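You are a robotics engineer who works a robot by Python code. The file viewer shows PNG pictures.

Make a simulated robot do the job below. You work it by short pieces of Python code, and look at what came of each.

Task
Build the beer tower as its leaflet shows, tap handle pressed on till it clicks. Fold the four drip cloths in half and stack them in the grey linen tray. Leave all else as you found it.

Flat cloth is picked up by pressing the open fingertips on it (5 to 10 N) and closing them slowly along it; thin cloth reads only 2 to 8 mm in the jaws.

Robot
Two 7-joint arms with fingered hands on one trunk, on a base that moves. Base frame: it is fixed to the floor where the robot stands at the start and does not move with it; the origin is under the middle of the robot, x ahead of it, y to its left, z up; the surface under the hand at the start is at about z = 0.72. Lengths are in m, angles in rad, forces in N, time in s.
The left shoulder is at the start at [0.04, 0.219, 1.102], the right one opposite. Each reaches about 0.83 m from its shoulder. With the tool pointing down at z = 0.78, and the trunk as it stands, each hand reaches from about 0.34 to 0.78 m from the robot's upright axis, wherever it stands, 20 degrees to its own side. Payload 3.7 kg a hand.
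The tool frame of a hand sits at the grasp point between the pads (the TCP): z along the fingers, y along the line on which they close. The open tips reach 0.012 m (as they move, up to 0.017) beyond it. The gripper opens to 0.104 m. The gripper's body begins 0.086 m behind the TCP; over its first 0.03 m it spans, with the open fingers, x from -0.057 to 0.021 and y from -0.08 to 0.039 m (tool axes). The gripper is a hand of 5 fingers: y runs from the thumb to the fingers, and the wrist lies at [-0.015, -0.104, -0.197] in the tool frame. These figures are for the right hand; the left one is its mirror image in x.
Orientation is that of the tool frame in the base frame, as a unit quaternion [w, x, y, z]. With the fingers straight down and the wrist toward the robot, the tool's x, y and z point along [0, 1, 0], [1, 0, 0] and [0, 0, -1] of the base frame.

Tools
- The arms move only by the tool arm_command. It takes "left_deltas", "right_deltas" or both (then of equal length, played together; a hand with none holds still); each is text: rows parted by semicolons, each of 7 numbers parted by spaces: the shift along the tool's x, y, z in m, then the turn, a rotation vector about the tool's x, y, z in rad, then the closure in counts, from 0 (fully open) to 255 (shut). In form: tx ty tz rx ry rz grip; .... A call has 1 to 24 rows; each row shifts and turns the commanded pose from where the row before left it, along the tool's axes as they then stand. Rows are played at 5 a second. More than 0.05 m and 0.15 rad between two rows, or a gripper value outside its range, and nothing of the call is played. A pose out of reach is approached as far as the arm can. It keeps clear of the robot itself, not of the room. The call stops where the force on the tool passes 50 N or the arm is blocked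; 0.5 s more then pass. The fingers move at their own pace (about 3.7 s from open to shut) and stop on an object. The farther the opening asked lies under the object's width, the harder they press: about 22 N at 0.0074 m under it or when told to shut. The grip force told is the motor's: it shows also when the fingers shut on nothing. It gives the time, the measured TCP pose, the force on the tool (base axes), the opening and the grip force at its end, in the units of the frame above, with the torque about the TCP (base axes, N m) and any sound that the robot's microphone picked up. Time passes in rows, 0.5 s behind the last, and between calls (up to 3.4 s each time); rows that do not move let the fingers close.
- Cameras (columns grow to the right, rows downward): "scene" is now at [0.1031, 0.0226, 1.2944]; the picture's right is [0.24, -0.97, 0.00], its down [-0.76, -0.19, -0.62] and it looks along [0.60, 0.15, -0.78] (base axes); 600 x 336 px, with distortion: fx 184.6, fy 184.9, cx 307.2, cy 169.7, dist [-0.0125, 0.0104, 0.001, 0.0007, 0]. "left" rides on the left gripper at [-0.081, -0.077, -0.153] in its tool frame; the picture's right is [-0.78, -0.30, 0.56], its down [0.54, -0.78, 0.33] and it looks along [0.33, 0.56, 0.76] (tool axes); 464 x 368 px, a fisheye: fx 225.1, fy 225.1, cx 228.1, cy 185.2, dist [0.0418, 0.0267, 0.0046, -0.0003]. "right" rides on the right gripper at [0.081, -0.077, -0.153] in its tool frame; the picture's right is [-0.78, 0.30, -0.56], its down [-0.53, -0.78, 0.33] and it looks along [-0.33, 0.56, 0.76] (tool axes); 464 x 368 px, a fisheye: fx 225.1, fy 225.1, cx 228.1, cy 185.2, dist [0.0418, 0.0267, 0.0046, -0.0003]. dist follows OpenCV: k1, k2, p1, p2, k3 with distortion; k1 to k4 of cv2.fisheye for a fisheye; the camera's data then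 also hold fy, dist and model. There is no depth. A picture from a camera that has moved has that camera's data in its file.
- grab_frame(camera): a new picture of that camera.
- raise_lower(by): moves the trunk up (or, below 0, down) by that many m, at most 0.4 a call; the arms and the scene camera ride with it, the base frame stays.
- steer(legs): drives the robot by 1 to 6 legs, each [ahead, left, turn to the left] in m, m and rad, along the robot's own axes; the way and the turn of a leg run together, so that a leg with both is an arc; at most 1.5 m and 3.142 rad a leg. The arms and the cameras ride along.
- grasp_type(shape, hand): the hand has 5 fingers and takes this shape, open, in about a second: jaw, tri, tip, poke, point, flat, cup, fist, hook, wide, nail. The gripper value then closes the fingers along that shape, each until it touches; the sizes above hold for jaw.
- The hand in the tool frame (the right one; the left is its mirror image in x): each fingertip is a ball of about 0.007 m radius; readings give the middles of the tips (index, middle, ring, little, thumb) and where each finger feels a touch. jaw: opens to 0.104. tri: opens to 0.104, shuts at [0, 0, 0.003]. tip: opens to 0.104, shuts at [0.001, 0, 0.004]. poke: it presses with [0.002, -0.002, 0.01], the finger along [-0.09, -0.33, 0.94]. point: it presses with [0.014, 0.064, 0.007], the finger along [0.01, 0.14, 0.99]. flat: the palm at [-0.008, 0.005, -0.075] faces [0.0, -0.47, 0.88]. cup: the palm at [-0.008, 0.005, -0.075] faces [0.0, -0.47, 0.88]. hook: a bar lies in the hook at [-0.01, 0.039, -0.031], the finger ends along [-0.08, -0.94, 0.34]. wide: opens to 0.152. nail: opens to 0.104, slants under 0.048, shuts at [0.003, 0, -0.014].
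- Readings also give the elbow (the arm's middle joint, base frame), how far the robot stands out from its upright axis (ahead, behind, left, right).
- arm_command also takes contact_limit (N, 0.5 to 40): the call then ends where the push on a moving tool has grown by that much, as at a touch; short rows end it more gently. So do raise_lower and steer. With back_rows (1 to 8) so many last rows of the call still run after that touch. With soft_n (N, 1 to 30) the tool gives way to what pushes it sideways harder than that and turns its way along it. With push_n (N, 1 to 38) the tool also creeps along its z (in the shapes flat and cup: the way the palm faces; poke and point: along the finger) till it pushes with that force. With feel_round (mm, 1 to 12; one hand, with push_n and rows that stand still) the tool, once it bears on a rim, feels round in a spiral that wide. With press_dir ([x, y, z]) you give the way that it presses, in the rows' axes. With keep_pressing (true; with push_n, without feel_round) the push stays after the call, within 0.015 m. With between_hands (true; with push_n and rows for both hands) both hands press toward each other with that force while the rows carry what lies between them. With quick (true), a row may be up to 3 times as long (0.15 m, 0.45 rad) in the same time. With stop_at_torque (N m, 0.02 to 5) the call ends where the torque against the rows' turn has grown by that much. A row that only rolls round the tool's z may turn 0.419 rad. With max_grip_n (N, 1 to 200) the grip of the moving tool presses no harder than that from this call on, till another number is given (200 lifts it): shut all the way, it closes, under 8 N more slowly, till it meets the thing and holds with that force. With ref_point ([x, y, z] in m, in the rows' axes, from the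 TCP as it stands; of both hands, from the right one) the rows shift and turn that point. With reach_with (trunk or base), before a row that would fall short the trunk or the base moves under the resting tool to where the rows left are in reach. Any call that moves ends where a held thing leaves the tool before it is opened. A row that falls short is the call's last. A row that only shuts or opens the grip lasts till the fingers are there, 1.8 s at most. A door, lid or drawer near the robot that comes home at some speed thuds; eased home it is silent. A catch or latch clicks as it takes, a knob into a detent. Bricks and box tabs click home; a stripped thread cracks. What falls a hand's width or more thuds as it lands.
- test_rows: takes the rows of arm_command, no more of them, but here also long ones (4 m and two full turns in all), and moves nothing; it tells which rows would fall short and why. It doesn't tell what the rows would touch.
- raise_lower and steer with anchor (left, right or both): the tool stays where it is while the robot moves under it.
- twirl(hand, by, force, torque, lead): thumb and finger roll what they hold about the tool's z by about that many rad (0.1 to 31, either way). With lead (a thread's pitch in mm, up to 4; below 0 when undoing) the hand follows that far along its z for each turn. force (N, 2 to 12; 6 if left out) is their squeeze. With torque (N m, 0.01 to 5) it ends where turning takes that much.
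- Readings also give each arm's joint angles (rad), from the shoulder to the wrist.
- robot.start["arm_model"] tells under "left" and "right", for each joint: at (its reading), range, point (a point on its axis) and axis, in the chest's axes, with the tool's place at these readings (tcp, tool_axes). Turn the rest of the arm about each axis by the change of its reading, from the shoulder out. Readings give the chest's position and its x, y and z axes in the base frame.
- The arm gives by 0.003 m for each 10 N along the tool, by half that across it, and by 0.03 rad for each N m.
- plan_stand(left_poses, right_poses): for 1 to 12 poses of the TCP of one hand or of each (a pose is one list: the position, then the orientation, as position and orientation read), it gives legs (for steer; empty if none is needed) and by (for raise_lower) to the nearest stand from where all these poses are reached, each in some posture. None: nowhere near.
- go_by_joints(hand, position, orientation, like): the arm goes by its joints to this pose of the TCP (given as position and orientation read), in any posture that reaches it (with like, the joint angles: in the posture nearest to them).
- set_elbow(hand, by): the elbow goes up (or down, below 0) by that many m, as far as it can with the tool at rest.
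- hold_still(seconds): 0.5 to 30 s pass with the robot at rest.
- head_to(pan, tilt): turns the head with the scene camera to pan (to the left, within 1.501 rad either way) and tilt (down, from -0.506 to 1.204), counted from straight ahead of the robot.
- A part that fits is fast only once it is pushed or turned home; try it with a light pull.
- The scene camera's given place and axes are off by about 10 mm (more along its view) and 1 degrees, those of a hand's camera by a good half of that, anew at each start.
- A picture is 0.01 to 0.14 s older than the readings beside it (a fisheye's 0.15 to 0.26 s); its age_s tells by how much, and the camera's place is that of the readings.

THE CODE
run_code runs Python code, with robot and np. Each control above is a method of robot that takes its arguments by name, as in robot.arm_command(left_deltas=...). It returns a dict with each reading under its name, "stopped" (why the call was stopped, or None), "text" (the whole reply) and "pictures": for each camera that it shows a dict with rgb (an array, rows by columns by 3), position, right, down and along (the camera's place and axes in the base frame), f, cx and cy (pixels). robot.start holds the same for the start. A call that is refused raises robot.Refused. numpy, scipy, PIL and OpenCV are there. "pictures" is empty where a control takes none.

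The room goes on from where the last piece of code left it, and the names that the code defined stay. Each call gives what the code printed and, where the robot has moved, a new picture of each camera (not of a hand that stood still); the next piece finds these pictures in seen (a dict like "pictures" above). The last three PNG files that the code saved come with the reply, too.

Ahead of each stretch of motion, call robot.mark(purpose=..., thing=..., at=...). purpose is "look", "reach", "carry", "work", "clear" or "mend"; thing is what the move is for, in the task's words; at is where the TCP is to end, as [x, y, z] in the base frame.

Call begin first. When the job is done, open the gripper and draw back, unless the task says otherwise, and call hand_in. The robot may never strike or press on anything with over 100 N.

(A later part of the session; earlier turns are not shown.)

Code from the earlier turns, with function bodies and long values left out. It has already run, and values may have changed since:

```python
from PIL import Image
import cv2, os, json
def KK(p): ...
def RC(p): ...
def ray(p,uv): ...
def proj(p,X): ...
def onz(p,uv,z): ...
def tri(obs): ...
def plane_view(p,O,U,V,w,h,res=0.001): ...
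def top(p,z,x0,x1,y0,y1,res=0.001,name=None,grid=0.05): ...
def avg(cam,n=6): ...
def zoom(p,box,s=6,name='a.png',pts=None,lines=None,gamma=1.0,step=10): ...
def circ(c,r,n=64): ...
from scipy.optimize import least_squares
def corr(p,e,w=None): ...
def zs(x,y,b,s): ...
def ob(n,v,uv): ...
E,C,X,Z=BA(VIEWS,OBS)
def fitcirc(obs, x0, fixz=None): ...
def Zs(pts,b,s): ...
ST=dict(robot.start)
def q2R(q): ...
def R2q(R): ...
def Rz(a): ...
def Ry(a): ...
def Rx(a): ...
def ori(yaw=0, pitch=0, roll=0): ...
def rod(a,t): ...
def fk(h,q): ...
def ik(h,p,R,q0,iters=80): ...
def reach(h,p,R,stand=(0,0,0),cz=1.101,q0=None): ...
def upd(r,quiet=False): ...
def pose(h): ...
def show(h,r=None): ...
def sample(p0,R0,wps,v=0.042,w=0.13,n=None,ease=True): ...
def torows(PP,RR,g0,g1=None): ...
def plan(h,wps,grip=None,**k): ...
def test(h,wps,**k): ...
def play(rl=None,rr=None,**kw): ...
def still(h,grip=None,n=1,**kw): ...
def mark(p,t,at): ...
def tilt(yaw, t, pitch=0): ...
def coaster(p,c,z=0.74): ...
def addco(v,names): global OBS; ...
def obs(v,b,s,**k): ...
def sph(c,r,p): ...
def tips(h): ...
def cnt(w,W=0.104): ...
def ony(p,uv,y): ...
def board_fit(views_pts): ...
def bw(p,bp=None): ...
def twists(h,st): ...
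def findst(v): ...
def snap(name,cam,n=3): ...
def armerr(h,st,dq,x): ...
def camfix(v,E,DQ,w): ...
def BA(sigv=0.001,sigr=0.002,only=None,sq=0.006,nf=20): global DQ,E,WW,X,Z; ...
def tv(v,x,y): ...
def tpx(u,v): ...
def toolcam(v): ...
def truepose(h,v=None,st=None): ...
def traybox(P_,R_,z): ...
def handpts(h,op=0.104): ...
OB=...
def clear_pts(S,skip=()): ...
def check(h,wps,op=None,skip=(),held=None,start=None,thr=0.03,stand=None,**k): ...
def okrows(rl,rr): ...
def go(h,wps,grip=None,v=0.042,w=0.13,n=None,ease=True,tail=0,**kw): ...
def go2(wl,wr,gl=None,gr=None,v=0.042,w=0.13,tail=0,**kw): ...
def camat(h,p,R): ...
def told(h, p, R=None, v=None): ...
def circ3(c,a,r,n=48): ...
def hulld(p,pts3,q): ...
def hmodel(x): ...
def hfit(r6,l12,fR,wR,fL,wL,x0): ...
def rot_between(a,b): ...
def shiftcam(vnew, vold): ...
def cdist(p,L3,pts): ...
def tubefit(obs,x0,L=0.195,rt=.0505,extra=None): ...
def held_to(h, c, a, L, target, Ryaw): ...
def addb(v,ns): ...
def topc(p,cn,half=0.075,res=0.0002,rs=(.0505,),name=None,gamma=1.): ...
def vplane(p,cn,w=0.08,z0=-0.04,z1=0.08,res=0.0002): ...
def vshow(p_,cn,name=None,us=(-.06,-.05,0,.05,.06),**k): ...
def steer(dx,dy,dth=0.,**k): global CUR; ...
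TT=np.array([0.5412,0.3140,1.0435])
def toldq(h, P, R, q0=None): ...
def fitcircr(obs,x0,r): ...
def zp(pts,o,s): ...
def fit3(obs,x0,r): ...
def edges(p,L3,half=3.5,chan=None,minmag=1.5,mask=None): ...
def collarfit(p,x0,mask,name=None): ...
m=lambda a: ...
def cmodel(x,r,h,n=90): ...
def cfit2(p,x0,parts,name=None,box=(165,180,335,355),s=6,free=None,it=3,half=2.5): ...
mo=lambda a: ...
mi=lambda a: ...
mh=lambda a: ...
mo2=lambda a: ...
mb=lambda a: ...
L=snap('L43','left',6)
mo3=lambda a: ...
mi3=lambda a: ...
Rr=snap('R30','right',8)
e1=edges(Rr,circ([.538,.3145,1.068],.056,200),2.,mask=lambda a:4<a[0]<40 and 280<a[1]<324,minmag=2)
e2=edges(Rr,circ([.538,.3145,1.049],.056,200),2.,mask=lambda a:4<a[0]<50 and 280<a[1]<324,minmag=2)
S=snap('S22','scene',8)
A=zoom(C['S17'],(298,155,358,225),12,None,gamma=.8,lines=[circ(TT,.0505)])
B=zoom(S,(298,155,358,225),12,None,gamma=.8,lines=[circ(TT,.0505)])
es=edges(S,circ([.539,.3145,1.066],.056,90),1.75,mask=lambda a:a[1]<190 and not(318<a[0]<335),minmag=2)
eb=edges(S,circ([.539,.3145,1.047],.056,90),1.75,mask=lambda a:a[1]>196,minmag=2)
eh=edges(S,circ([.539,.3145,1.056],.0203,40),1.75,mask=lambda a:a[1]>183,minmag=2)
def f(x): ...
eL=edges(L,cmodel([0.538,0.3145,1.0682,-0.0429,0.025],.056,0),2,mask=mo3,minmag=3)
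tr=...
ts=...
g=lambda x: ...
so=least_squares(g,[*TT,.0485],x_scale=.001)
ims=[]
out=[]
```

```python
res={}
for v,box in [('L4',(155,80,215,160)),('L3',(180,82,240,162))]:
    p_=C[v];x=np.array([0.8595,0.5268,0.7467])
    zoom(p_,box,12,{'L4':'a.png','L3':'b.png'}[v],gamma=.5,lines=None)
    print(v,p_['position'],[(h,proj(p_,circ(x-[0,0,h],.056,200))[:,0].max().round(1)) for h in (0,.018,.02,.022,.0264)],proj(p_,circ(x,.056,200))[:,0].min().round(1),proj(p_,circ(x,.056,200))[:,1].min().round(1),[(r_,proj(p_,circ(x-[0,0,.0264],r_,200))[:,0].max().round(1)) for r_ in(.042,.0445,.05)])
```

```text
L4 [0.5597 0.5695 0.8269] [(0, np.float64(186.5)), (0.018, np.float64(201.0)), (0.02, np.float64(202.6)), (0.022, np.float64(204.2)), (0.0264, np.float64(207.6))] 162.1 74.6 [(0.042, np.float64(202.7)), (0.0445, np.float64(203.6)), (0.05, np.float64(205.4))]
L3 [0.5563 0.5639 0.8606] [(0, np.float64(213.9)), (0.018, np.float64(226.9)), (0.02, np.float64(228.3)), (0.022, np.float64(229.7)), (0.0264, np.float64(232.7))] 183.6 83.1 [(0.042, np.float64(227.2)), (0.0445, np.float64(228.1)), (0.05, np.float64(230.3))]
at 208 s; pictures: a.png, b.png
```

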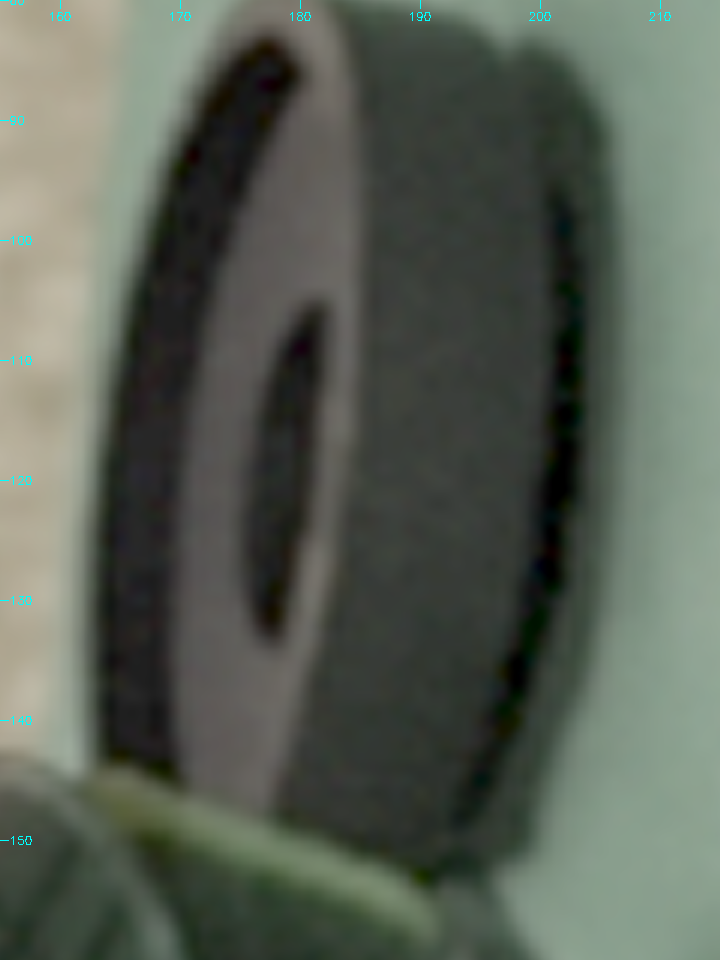

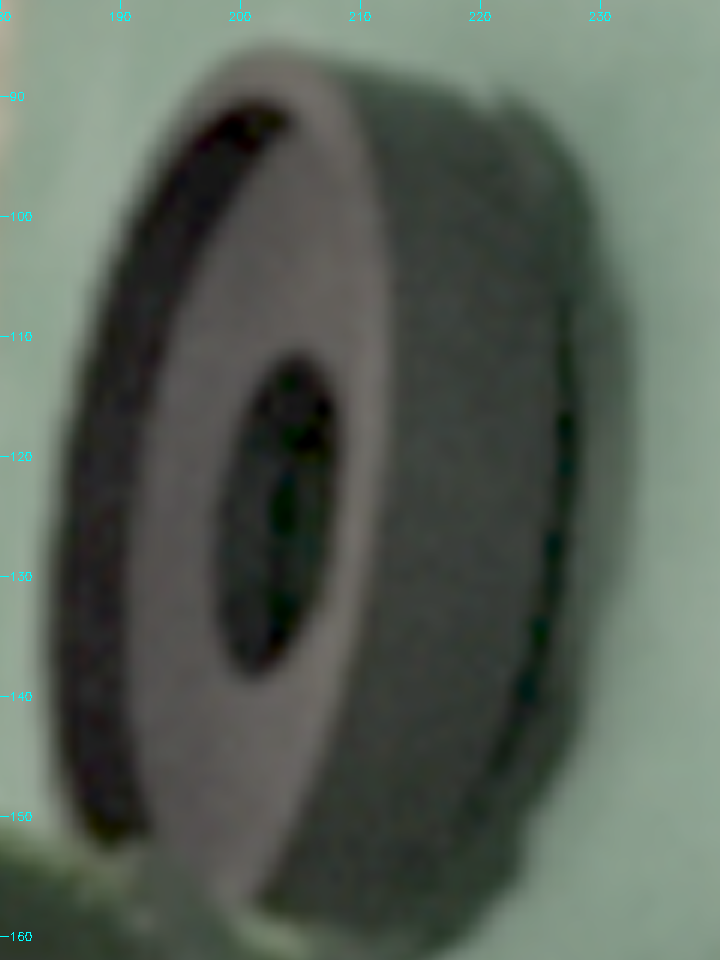

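```python
COL=np.array([0.5383,0.3146,1.065])
OB['collar']=(COL[0],COL[1],0.056,1.044,1.066)
Rk=ori(-10);pk,Rk_=toldq('right',np.array([0.7359,-0.0955,0.916+0.045])-Rk@[-0.0025,0,0],Rk)
wr=[(np.array([0.72,0.0,1.04]),ori(-10)),(pk,Rk_)]
Rl=ori(0);pl,Rl_=toldq('left',np.array([0.848,0.680,0.78+0.05])-Rl@[0.0025,0,0],Rl)
wl=[(np.array([0.60,0.40,1.125]),ori(-65)),(np.array([0.76,0.60,1.0]),ori(-25)),(pl,Rl_)]
check('right',wr,op=0.09,thr=0.05);check('left',wl,op=0.06,thr=0.05)
```

```text
right n 15 ik err 0.0 q [ 1.34  1.24 -1.42  1.79  1.   -1.05  0.87] elbow [ 0.372 -0.224  1.177] {'hand-core': (0.044, 15)}
left n 32 ik err 0.0 q [ 1.07  0.79 -1.24  1.    1.14 -0.71  0.26] elbow [0.46  0.72  1.096] {'hand-tube': (0.049, 0), 'hand-cupD': (0.05, 32), 'hand-lid': (0.039, 32), 'hand-collar': (0.029, 0)}
at 208 s; pictures: none, as the robot has not moved
```

```python
mark('reach','ice core',pk.round(4).tolist())
r=go2(wl,wr,cnt(0.06,.152),cnt(0.058,.152),tail=1)
L=snap('L44','left');Rr=snap('R31','right');S=snap('S23','scene')
A=topc(Rr,[0.7359,-0.0955,0.916],half=.05,res=.00015,rs=(.012,));B=topc(Rr,[0.7359,-0.0955,0.893],half=.05,res=.00015,rs=(.028,))
Image.fromarray(np.hstack([A,B])).save('a.png')
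A=topc(L,[0.848,0.680,0.78],half=.06,res=.00018,rs=(.011,));B=topc(L,[0.848,0.680,0.76],half=.06,res=.00018,rs=(.0465,))
Image.fromarray(np.hstack([A,B])).save('b.png')
zoom(Rr,(130,190,290,340),6,'c.png');
```

```text
left p [0.8514 0.6746 0.8319] F [0.1, 0.4, 1.6] T [-0.01, 0.13, -0.08] open 0.0595 gf 0.1 elbow [0.4491, 0.6919, 1.0379] q [0.815, 0.648, -0.606, 1.011, 0.805, -0.93, 0.063] t 212.5
right p [ 0.7375 -0.0914  0.9611] F [2.3, -0.1, -2.1] T [0.01, 0.15, 0.05] open 0.0585 gf 0.0 elbow [0.366, -0.2138, 1.1258] q [0.88, 1.162, -0.838, 1.787, 0.915, -1.204, 0.738] t 212.5
    left joints allow a turn about the tool's z of: [0.698, -1.571]
    right joints allow a turn about the tool's z of: [2.793, -2.269]
at 213 s; pictures: scene, right, left, a.png, b.png, c.png
```

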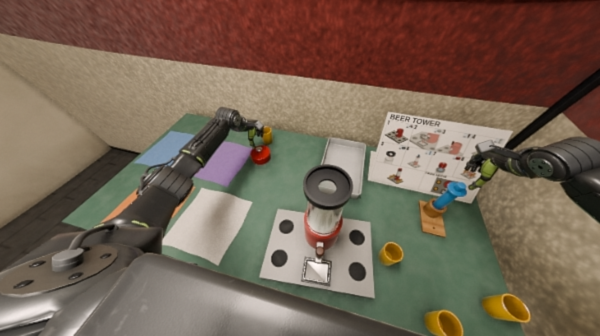

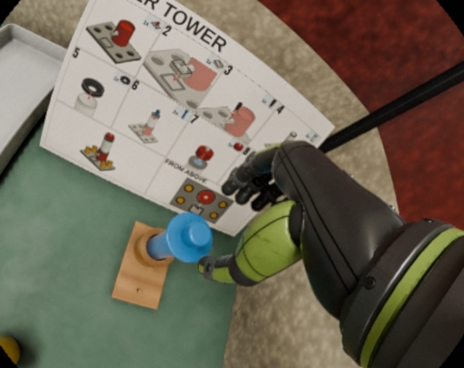

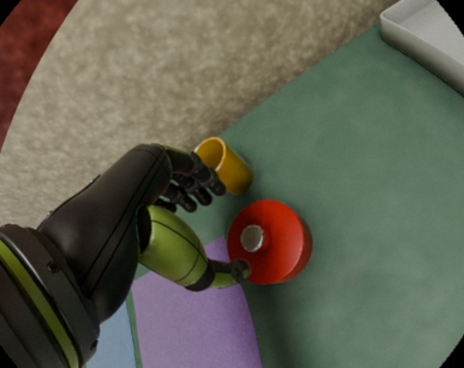

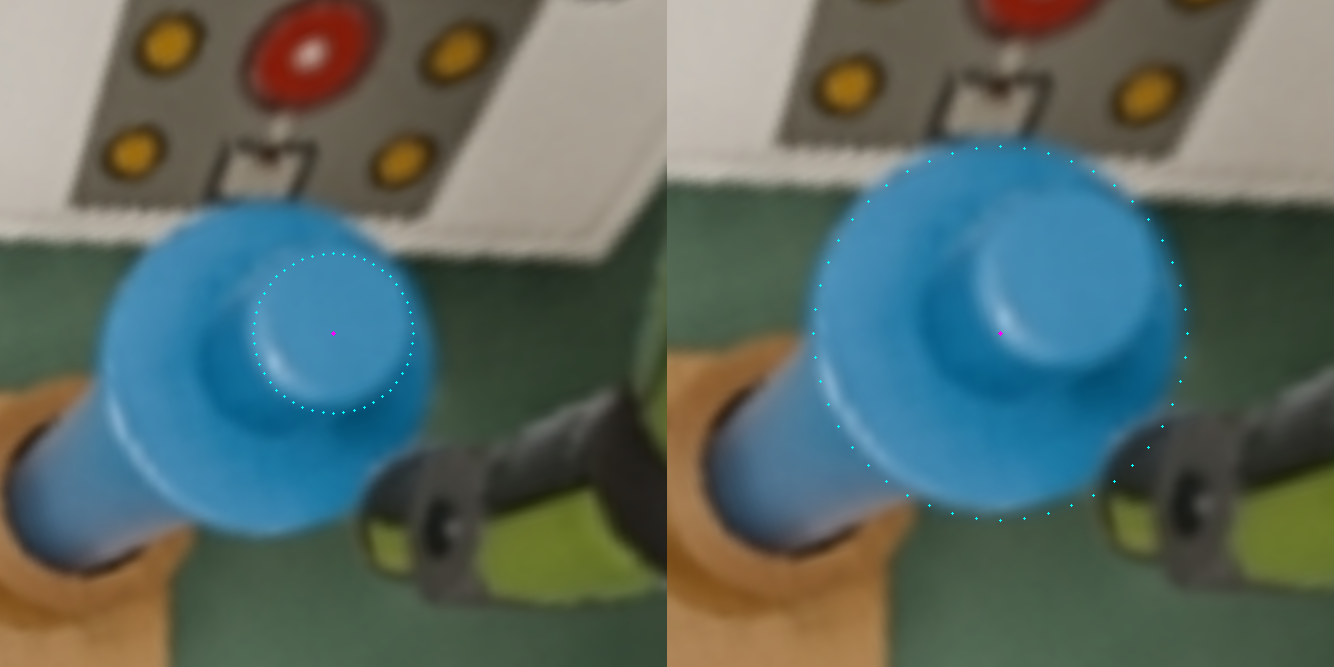

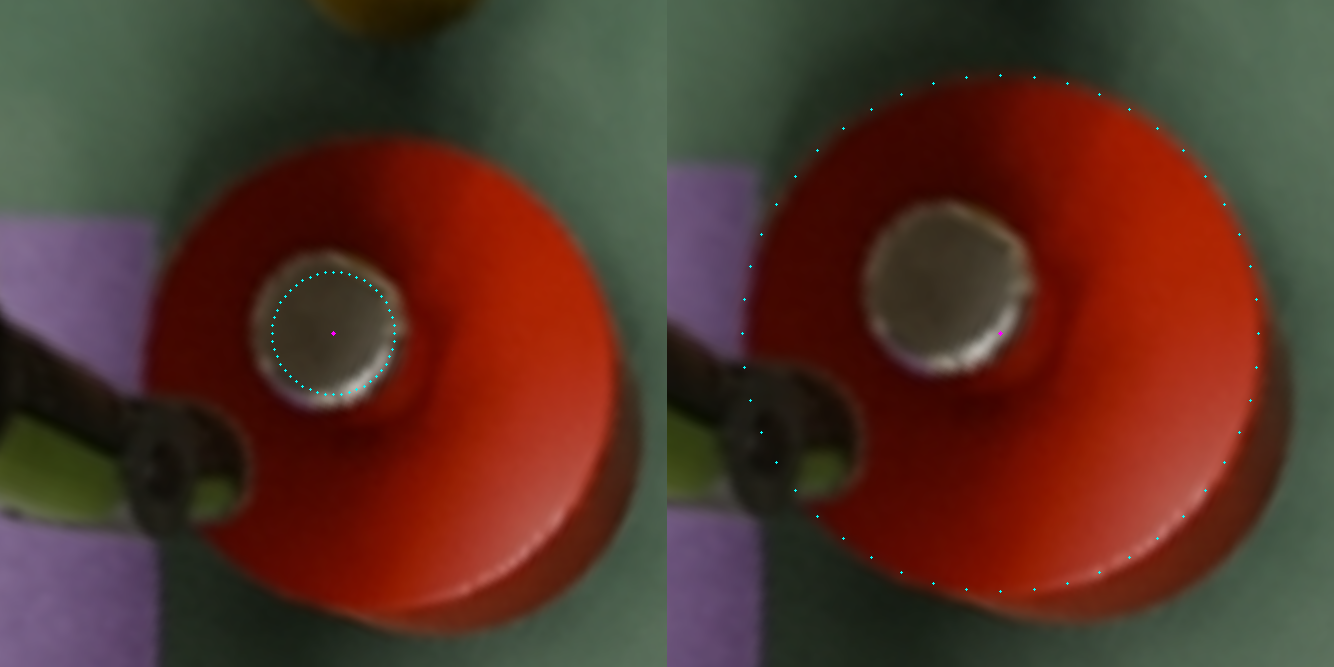

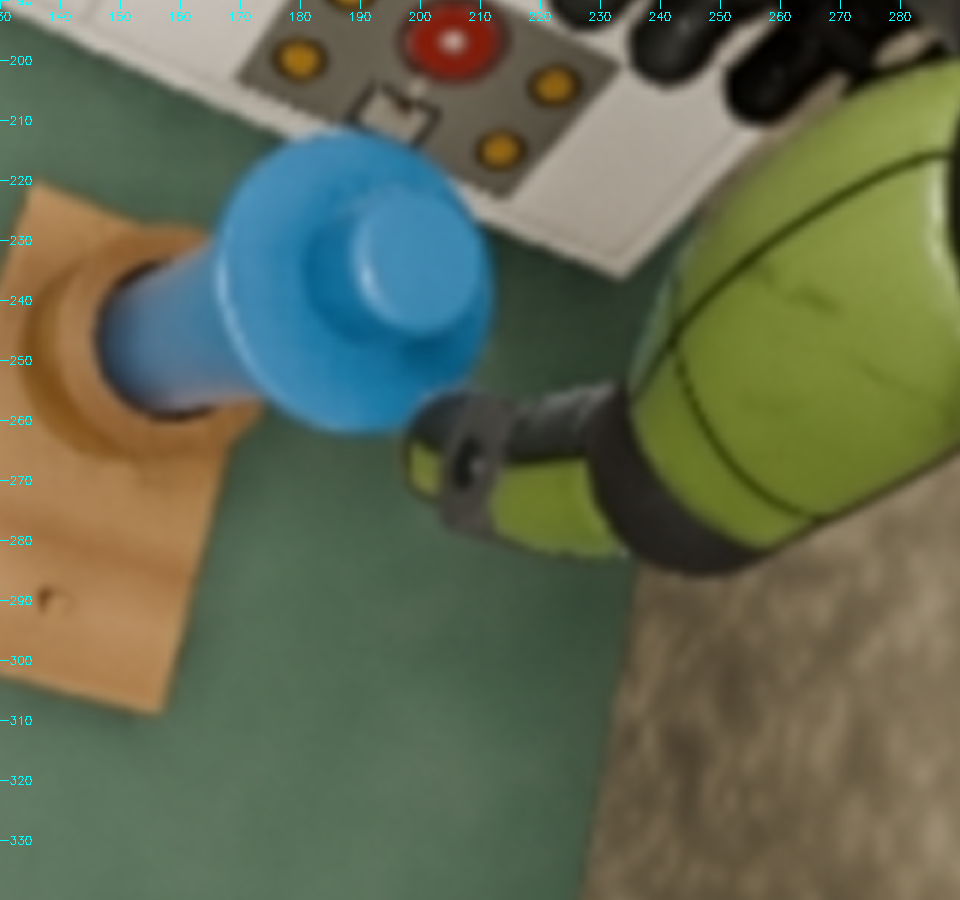

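```python
Rr=snap('R31','right',10)
zoom(Rr,(35,60,245,235),7,'a.png',step=50)
zoom(Rr,(50,0,340,170),5,'b.png',step=50);
```

```text
at 213 s; pictures: a.png, b.png
```

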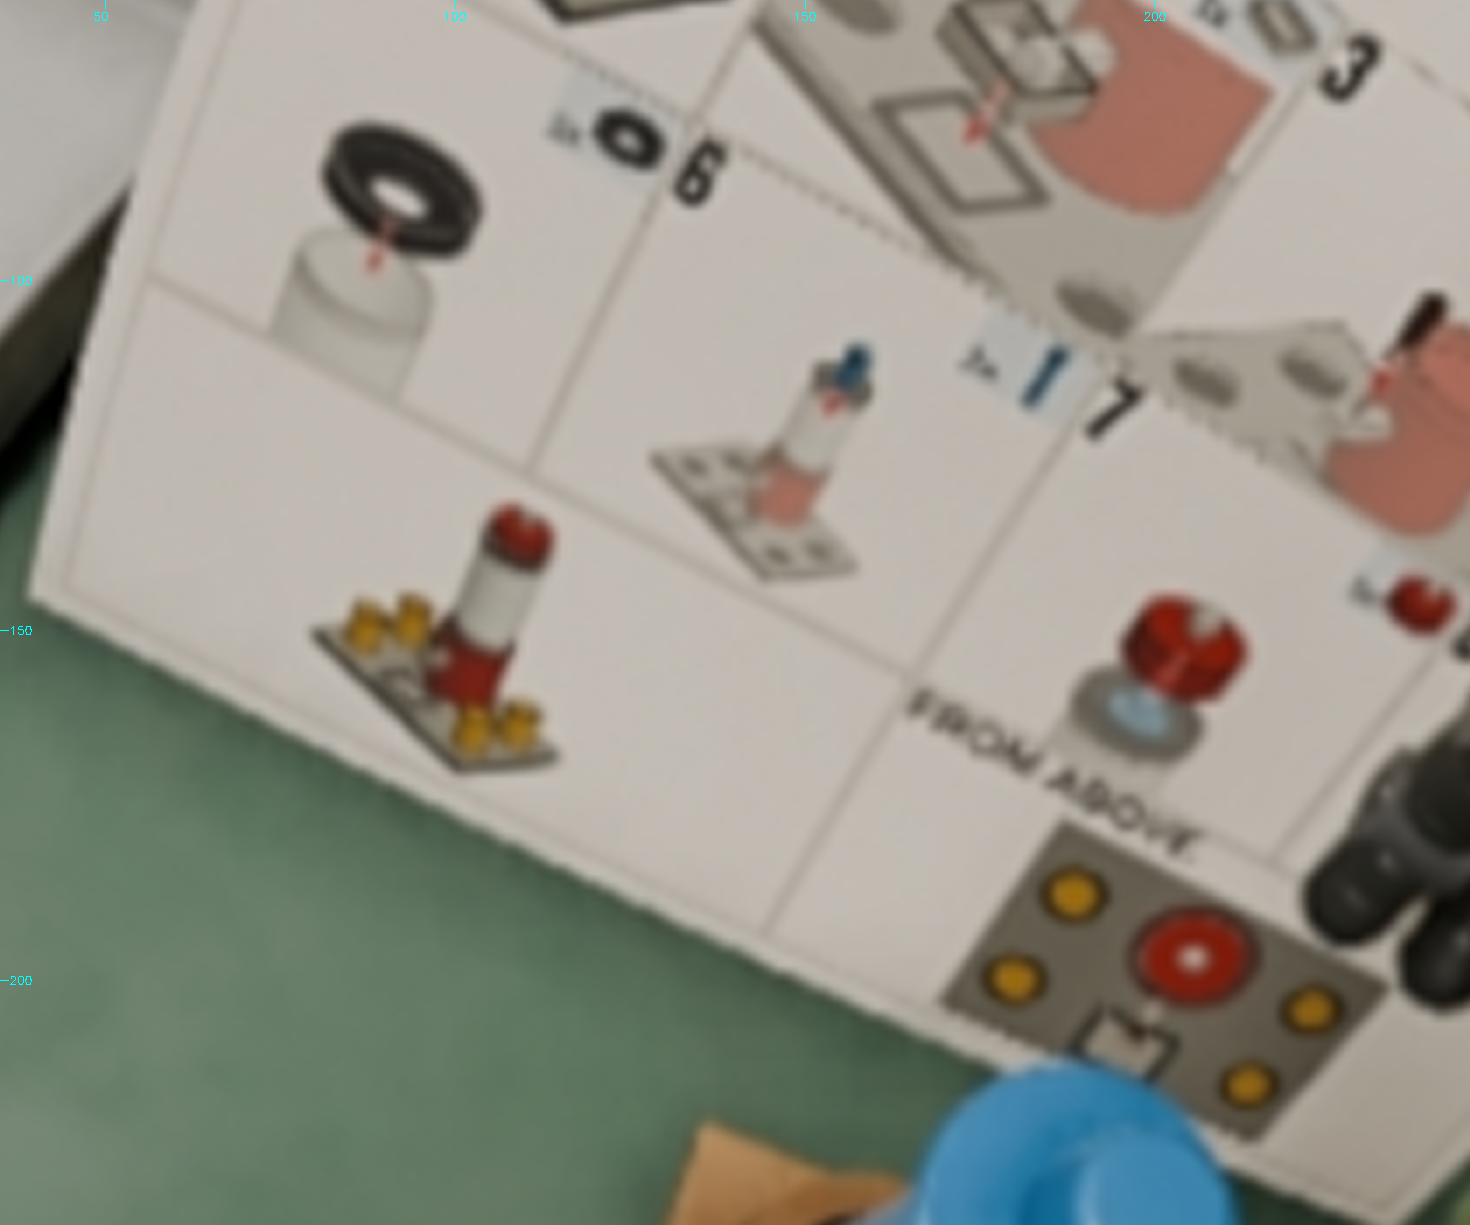

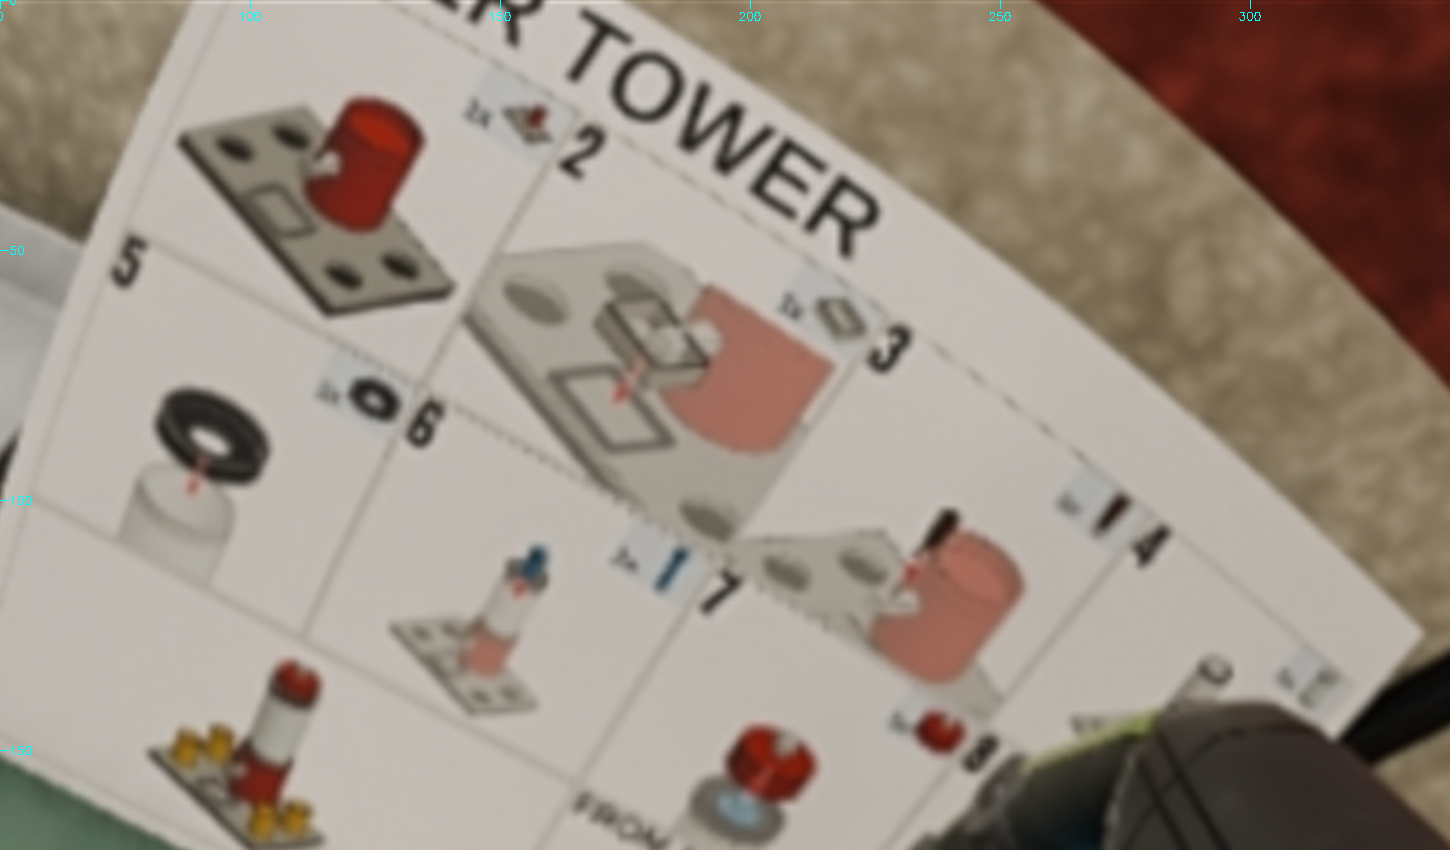

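```python
Pt,Rt=truepose('right','R31');p,R=pose('right')
KN=np.array([0.7369,-0.0948,0.9085])
pg=p+(KN-Rt@[-0.0025,0,0]-Pt);print(pg,Pt-p)
mark('reach','ice core',pg.round(4).tolist())
r=go('right',[(pg+[0,0,0.02],None),(pg,None)],grip=cnt(0.042,.152),v=0.02,contact_limit=4)
if not r['stopped']:
    r=still('right',255,n=1,max_grip_n=16)
    print(ST['right_fingertips'],r.get('right_touch'))
Rr=snap('R32','right');S=snap('S24','scene')
A=topc(Rr,[0.7369,-0.0948,0.916],half=.05,res=.00015,rs=(.012,));B=topc(Rr,[0.7369,-0.0948,0.894],half=.05,res=.00015,rs=(.028,))
Image.fromarray(np.hstack([A,B])).save('a.png')
```

```text
[ 0.7384 -0.0912  0.9083] [-0.0011 -0.0011  0.0002]
right p [ 0.7389 -0.0907  0.9083] F [0.0, 0.2, 0.0] T [-0.02, 0.01, 0.0] open 0.0408 gf 0.1 elbow [0.3639, -0.2109, 1.113] q [0.812, 1.143, -0.909, 1.744, 0.836, -1.08, 0.787] t 215.0
    right joints allow a turn about the tool's z of: [2.793, -2.269]
right p [ 0.739  -0.0903  0.9084] F [0.1, 0.1, 0.0] T [0.0, -0.01, 0.01] open 0.018 gf 12.7 elbow [0.364, -0.2108, 1.112] q [0.812, 1.143, -0.909, 1.744, 0.836, -1.079, 0.787] t 216.7
    left_mean force: [0.09, 0.44, 1.69]
    right_mean force: [0.01, 0.03, -0.06]
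    right_touch: [[0.0027, 0.0127, 0.0039], [-0.0098, 0.0111, 0.0044], -, -, [-0.0008, -0.0108, 0.0027]]
    right joints allow a turn about the tool's z of: [2.793, -2.269]
[[0.0058, 0.0159, 0.0041], [-0.0111, 0.0171, 0.0032], [-0.0269, 0.0101, -0.0006], [-0.0425, 0.0125, -0.0126], [-0.0002, -0.0175, 0.0029]] [[0.0027, 0.0127, 0.0039], [-0.0098, 0.0111, 0.0044], None, None, [-0.0008, -0.0108, 0.0027]]
at 217 s; pictures: scene, right, a.png
```

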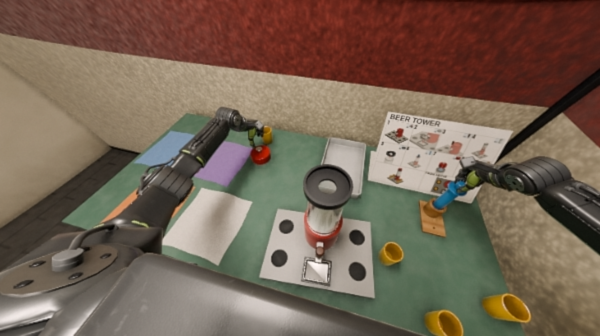

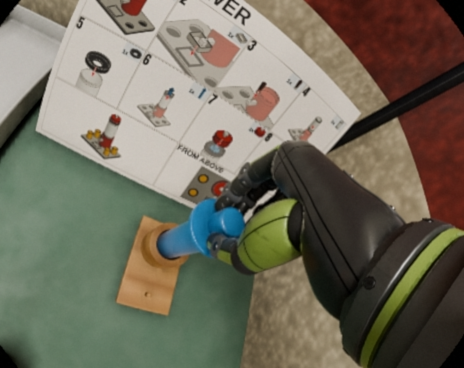

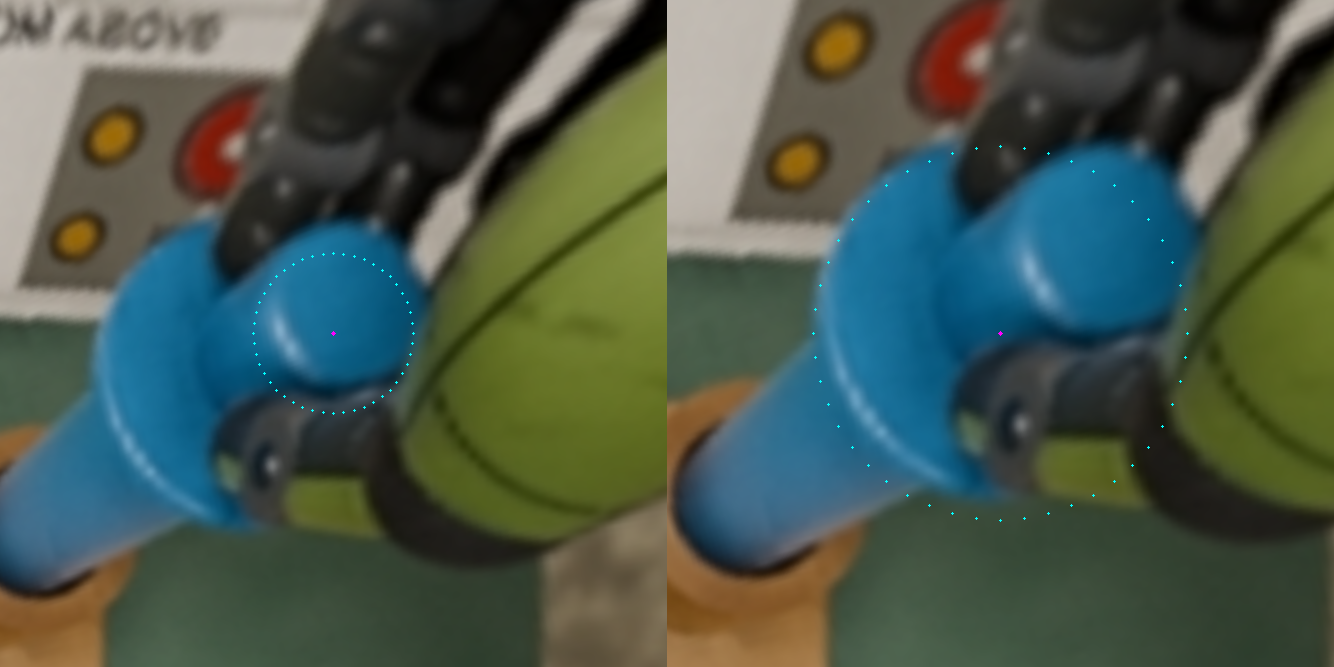

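```python
p,R=pose('right')
mark('carry','ice core',(p+[0,0,0.08]).round(4).tolist())
r=go('right',[(p+[0,0,0.08],None)],v=0.014,tail=1,max_grip_n=20);print(r.get('right_touch'))
Rr=snap('R33','right');S=snap('S25','scene',6)
A=zoom(C['R32'],(140,180,260,280),6,None);B=zoom(Rr,(140,180,260,280),6,None)
Image.fromarray(np.hstack([A,B])).save('a.png')
zoom(S,(420,140,510,245),9,'b.png');
```

```text
right p [ 0.7385 -0.0909  0.9883] F [0.1, -0.2, -1.8] T [0.01, 0.0, 0.02] open 0.0145 gf 19.9 elbow [0.371, -0.214, 1.134] q [0.948, 1.166, -0.834, 1.794, 0.956, -1.267, 0.719] t 218.8
    right_touch: [[0.0035, 0.0116, 0.0043], [-0.0104, 0.0125, 0.0036], -, -, [-0.0009, -0.0107, 0.0036]]
    right joints allow a turn about the tool's z of: [2.793, -2.269]
[[0.0035, 0.0116, 0.0043], [-0.0104, 0.0125, 0.0036], None, None, [-0.0009, -0.0107, 0.0036]]
at 219 s; pictures: scene, right, a.png, b.png
```

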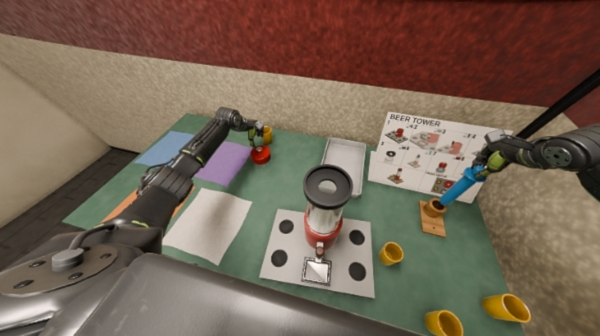

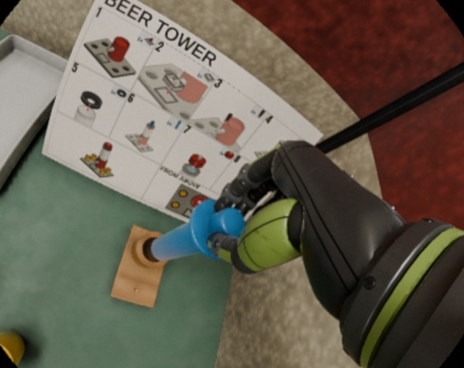

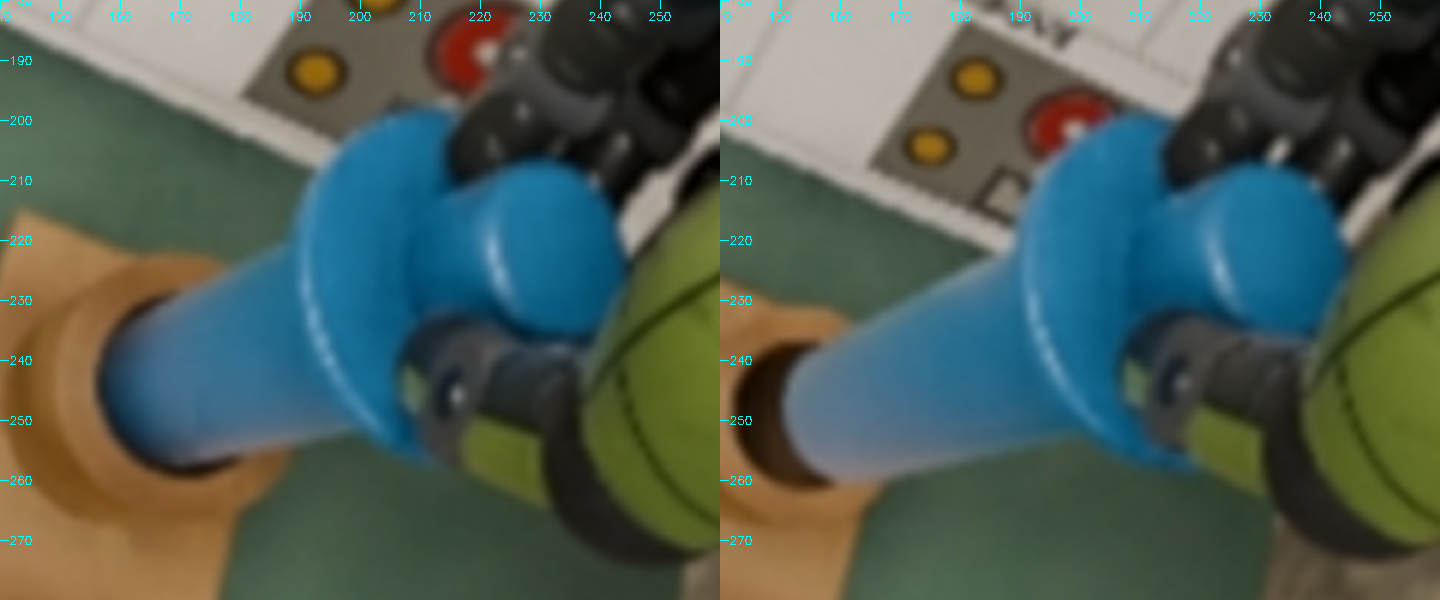

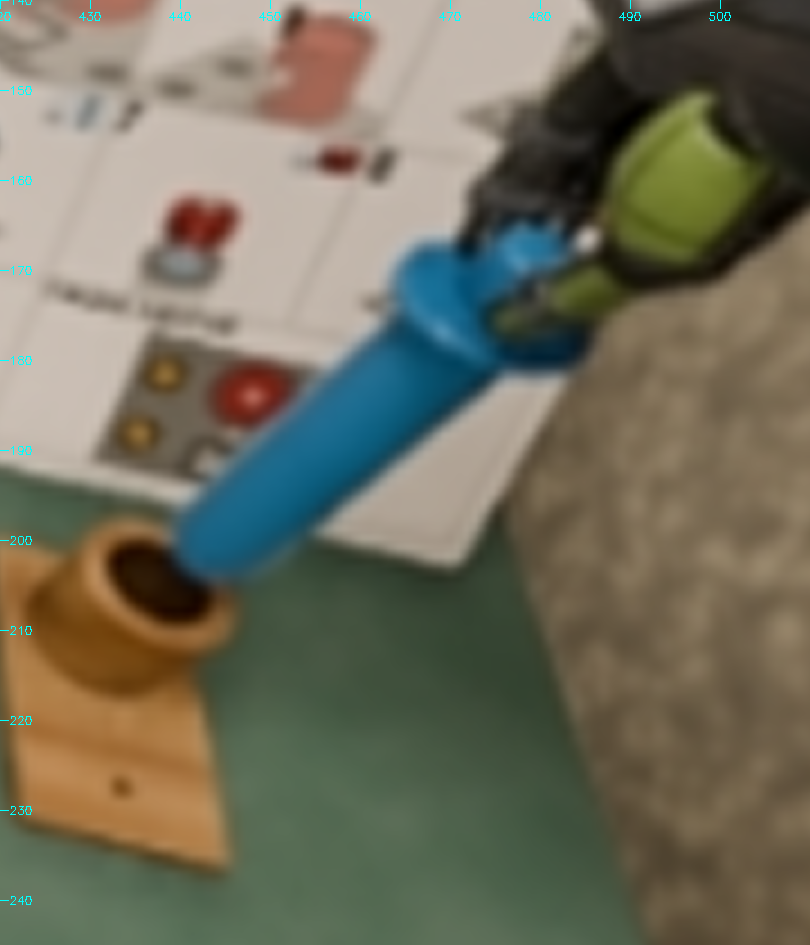

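```python
def raydist(p,pts,A,B):
    a=(B-A)/np.linalg.norm(B-A);out=[]
    for q in pts:
        d=np.array(ray(p,q)).reshape(-1)[-3:];n=np.cross(d,a);n/=np.linalg.norm(n);out.append((p['position']-A)@n)
    return np.array(out)
def sil(p,A,B,r,t0,t1,n=14,half=2.5):
    a=(B-A)/np.linalg.norm(B-A);res=[]
    for sg in(1,-1):
        Ps=[]
        for t in np.linspace(t0,t1,n):
            c=A+(B-A)*t;u=np.cross(c-p['position'],a);u/=np.linalg.norm(u);Ps.append(c+sg*r*u)
        res.append(edges(p,np.array(Ps),half,minmag=3))
    return res
def corefit(views,A,B,rng,it=3):
    x=np.r_[A[:2],B[:2],.017]
    for k in range(it):
        A=np.r_[x[:2],A[2]];B=np.r_[x[2:4],B[2]]
        ee=[sil(p,A,B,x[4],*rg,half=3.5 if k==0 else 2) for p,rg in zip(views,rng)]
        f=lambda x:np.concatenate([np.abs(raydist(p,e,np.r_[x[:2],A[2]],np.r_[x[2:4],B[2]]))-x[4] for p,e2 in zip(views,ee) for e in e2 if len(e)])*1000
        so=least_squares(f,x,x_scale=.001,loss='soft_l1',f_scale=.4);x=so.x
    return np.r_[x[:2],A[2]],np.r_[x[2:4],B[2]],x[4],round(float(np.sqrt(np.mean(so.fun**2))),2),ee
A,B,rr_,e,ee=corefit([Rr,S],np.array([.739,-.095,.972]),np.array([.736,-.095,.807]),[(.35,.95),(.2,.92)]);print(A,B,rr_,e)
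im1=zoom(Rr,(140,180,260,280),6,None,pts=np.vstack(ee[0]),lines=[circ(B,.0165),circ(A+[0,0,.003],.028)]);im2=zoom(S,(425,150,500,225),8,None,pts=np.vstack(ee[1]),lines=[circ(B,.0165),circ(A+[0,0,.003],.028)])
Image.fromarray(np.hstack([im1,im2])).save('a.png')
Pt,Rt=truepose('right','R33');print(Rt.T@(A-Pt),Rt.T@(B-Pt))
```

```text
[ 0.7469 -0.1073  0.972 ] [ 0.7297 -0.0905  0.807 ] 0.01766699540539446 1.44
[-0.0134  0.0119  0.0165] [ 0.0015 -0.0079  0.1814]
at 219 s; pictures: a.png
```

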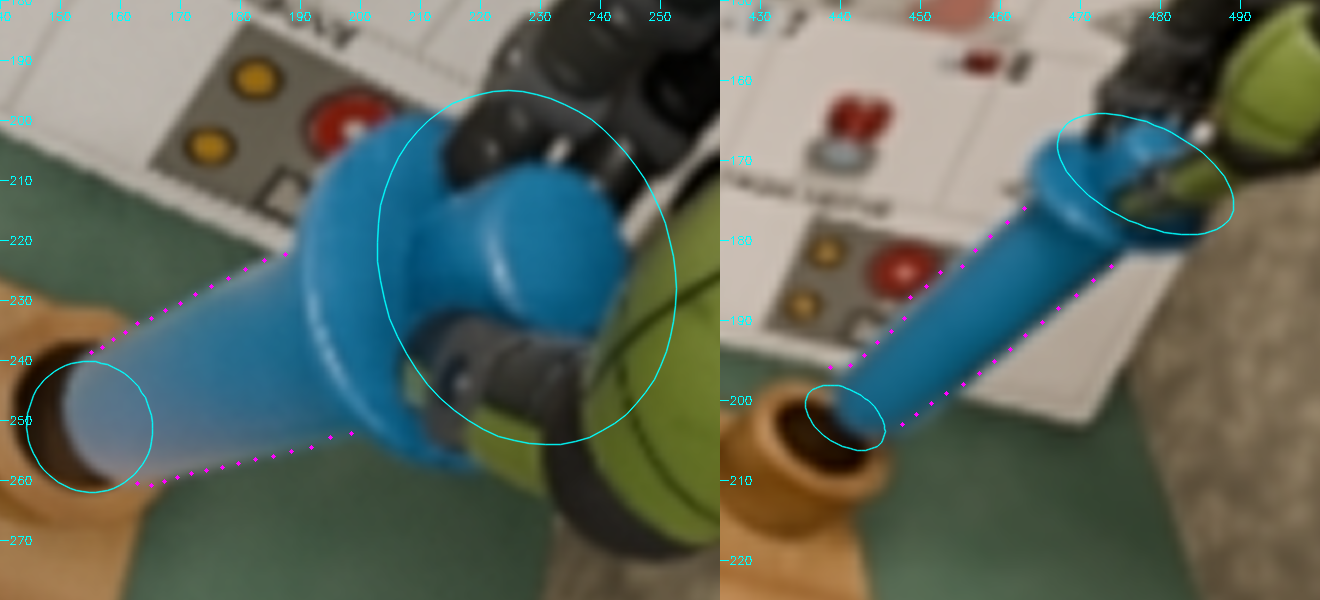

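```python
tipR=zp([(64,405),(70,372),(85,352),(70,440),(95,468),(125,482)],(140,180),6)
tipS=zp([(174,535),(178,560),(195,577),(222,582)],(420,140),9)
flR=zp([(420,112),(370,130),(325,172),(300,225),(295,270),(305,330),(335,395),(385,447),(450,470)],(140,180),6)
for z0 in (.81,):
    f=lambda x:np.r_[cdist(Rr,circ(x,.0165,200),tipR),cdist(S,circ(x,.0165,200),tipS),1000*(np.abs(raydist(Rr,ee[0][0][-4:],np.array([.739,-.095,.972]),x))-.017),1000*(np.abs(raydist(Rr,ee[0][1][-4:],np.array([.739,-.095,.972]),x))-.017)]
    so=least_squares(f,[.736,-.095,z0],x_scale=.001);print(so.x.round(4),so.fun.round(1));Bt=so.x
print(fitcirc([(Rr,flR)],[.739,-.095,.972,.028],fixz=.9725))
print('holder',fitcirc([(C['R31'],zp([(97,345),(108,300),(140,268),(105,380),(130,410),(170,421),(210,412)],(130,190),6))],[.736,-.095,.765,.02],fixz=.765))
cK=np.array([-0.0028,0.001,0.0]);tipT=Rt.T@(Bt-Pt);print(tipT)
for yaw in(20,40,60,80,100):
    a=(tipT-cK);Lk=np.linalg.norm(a);a/=Lk
    P,R=held_to('right',cK,a,Lk,COL+[0,0,0.012],ori(yaw));print(yaw,P.round(3),reach('right',P,R))
```

```text
[ 0.7333 -0.0951  0.8183] [-0.7  0.4  1.1 -0.8 -0.8  0.  -0.6  0.7  1.1  0.6  0.8  0.7  0.3  0.4  0.6  1.   1.3  0.1]
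(array([ 0.7397, -0.0968,  0.9725,  0.0277]), 0.16)
holder (array([ 0.7389, -0.0991,  0.765 ,  0.0211]), 0.22)
[-0.0025 -0.0036  0.1701]
20 [0.536 0.317 1.247] (array([ 2.13, -0.38, -0.84,  0.37,  0.92, -1.5 ,  0.67]), np.float64(0.2766), array([ 0.276, -0.089,  1.267]))
40 [0.536 0.316 1.247] (array([ 2.21, -0.38, -0.72,  0.05,  1.04, -1.33,  0.18]), np.float64(0.1789), array([ 0.262, -0.091,  1.287]))
60 [0.535 0.315 1.247] (array([ 2.18, -0.38, -0.61,  0.05,  1.15, -1.31, -0.19]), np.float64(0.1595), array([ 0.268, -0.092,  1.28 ]))
80 [0.535 0.314 1.247] (array([ 2.13, -0.38, -0.62,  0.1 ,  1.34, -1.36, -0.53]), np.float64(0.1392), array([ 0.277, -0.092,  1.268]))
100 [0.536 0.313 1.247] (array([ 2.09, -0.38, -0.61,  0.11,  1.49, -1.44, -0.84]), np.float64(0.1454), array([ 0.283, -0.092,  1.26 ]))
at 219 s; pictures: none, as the robot has not moved
```

```python
tipT=np.array([-0.0025,-0.003,0.171]);aK=tipT-cK;Lk=np.linalg.norm(aK);aK/=Lk
hk=np.array([(*(cK+aK*t),.018) for t in np.linspace(.02,Lk-.018,9)])
for yaw in(40,60,80,95):
    P,R=held_to('right',cK,aK,Lk,COL+[0,0,0.012],ori(yaw))
    wps=[(np.array([0.70,-0.02,1.12]),ori(yaw*.2)),(np.array([0.62,0.16,1.255]),ori(yaw*.65)),(P+[0.01,-0.035,0.012],ori(yaw*.95)),(P,R)]
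    print(yaw);e=check('right',wps,held=hk,skip=('core','flange'),thr=.05)
    print(robot.test_rows(right_deltas=';'.join(plan('right',wps)))['text'][:400])
```

```text
40
right n 29 ik err 0.0 q [ 2.22  0.45 -1.35  2.02  1.76 -1.36  1.02] elbow [ 0.484 -0.052  1.384] {'held-tube': (0.031, 29), 'held-collar': (0.011, 29)}
every row is in reach
right fingertips at the last pose, as now bent (base frame): [[0.545, 0.33, 1.246], [0.558, 0.317, 1.245], [0.561, 0.301, 1.25], [0.573, 0.29, 1.262], [0.525, 0.306, 1.246]]
60
right n 29 ik err 0.0 q [ 2.08  0.49 -1.26  1.98  1.85 -1.3   0.61] elbow [ 0.502 -0.064  1.348] {'held-tube': (0.03, 29), 'held-collar': (0.01, 29)}
every row is in reach
right fingertips at the last pose, as now bent (base frame): [[0.539, 0.331, 1.246], [0.555, 0.323, 1.246], [0.564, 0.309, 1.25], [0.579, 0.303, 1.262], [0.529, 0.301, 1.247]]
80
right n 29 ik err 0.0 q [ 1.94  0.48 -1.15  1.88  1.98 -1.33  0.19] elbow [ 0.521 -0.06   1.315] {'held-tube': (0.03, 29), 'held-collar': (0.01, 29)}
every row is in reach
right fingertips at the last pose, as now bent (base frame): [[0.533, 0.33, 1.246], [0.551, 0.328, 1.245], [0.564, 0.317, 1.25], [0.581, 0.317, 1.262], [0.534, 0.299, 1.246]]
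95
right n 29 ik err 0.0 q [ 1.85  0.43 -1.09  1.79  2.07 -1.41 -0.1 ] elbow [ 0.534 -0.046  1.295] {'held-tube': (0.03, 29), 'held-collar': (0.01, 29)}
every row is in reach
right fingertips at the last pose, as now bent (base frame): [[0.529, 0.329, 1.247], [0.547, 0.331, 1.246], [0.563, 0.324, 1.251], [0.579, 0.328, 1.263], [0.538, 0.298, 1.247]]
at 219 s; pictures: scene
```

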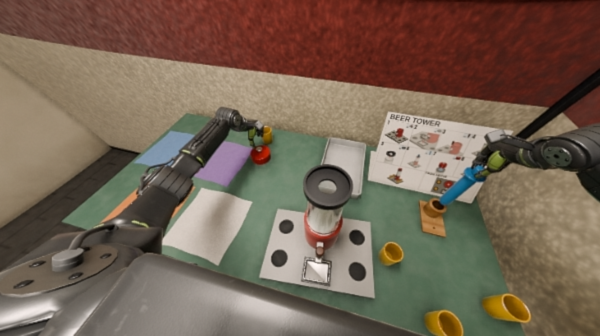

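```python
yaw=85
P,R=held_to('right',cK,aK,Lk,COL+[0,0,0.008],ori(yaw))
wps=[(np.array([0.70,-0.02,1.12]),ori(yaw*.2)),(np.array([0.62,0.16,1.255]),ori(yaw*.65)),(P+[0.01,-0.035,0.016],ori(yaw*.95)),(P,R)]
e=check('right',wps,held=hk,skip=('core','flange'),thr=.05)
pT,RT=toldq('right',P,R,q0=e[2]);print(P-pT);wps[-1]=(pT,RT)
mark('carry','ice core',pT.round(4).tolist())
r=go('right',wps,v=0.036,w=0.12,tail=2);print(r.get('right_touch'))
Rr=snap('R34','right',6);S=snap('S26','scene',6)
Pt,Rt=truepose('right','R34');tip=Pt+Rt@tipT;print(tip)
zoom(Rr,(100,190,260,310),7,'a.png',gamma=.7,lines=[circ(tip,.0165),circ(COL,.056),circ(COL-[0,0,.0098],.0203)])
zoom(S,(290,80,380,220),8,'b.png',gamma=.7,lines=[circ(tip,.0165),circ(COL-[0,0,.0098],.0203)]);
```

```text
right n 29 ik err 0.0 q [ 1.9   0.47 -1.13  1.87  2.   -1.35  0.09] elbow [ 0.526 -0.057  1.305] {'held-tube': (0.026, 29), 'held-collar': (0.006, 29)}
[ 0.0001 -0.0014 -0.0007]
right p [0.5362 0.314  1.2469] F [2.1, -1.2, -1.3] T [0.13, 0.27, 0.26] open 0.0147 gf 20.0 elbow [0.5521, -0.0161, 1.2447] q [1.662, 0.325, -0.806, 1.864, 1.812, -1.62, 0.185] t 223.7
    left_mean force: [0.16, 0.45, 1.82]
    right_mean force: [2.2, -1.43, -1.42]
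    right_touch: [[0.0039, 0.0115, 0.0041], [-0.0105, 0.0126, 0.0032], -, -, [-0.0017, -0.0113, 0.0019]]
    right joints allow a turn about the tool's z of: [3.316, -1.745]
[[0.0039, 0.0115, 0.0041], [-0.0105, 0.0126, 0.0032], None, None, [-0.0017, -0.0113, 0.0019]]
[0.5391 0.3143 1.0753]
at 224 s; pictures: scene, right, a.png, b.png
```

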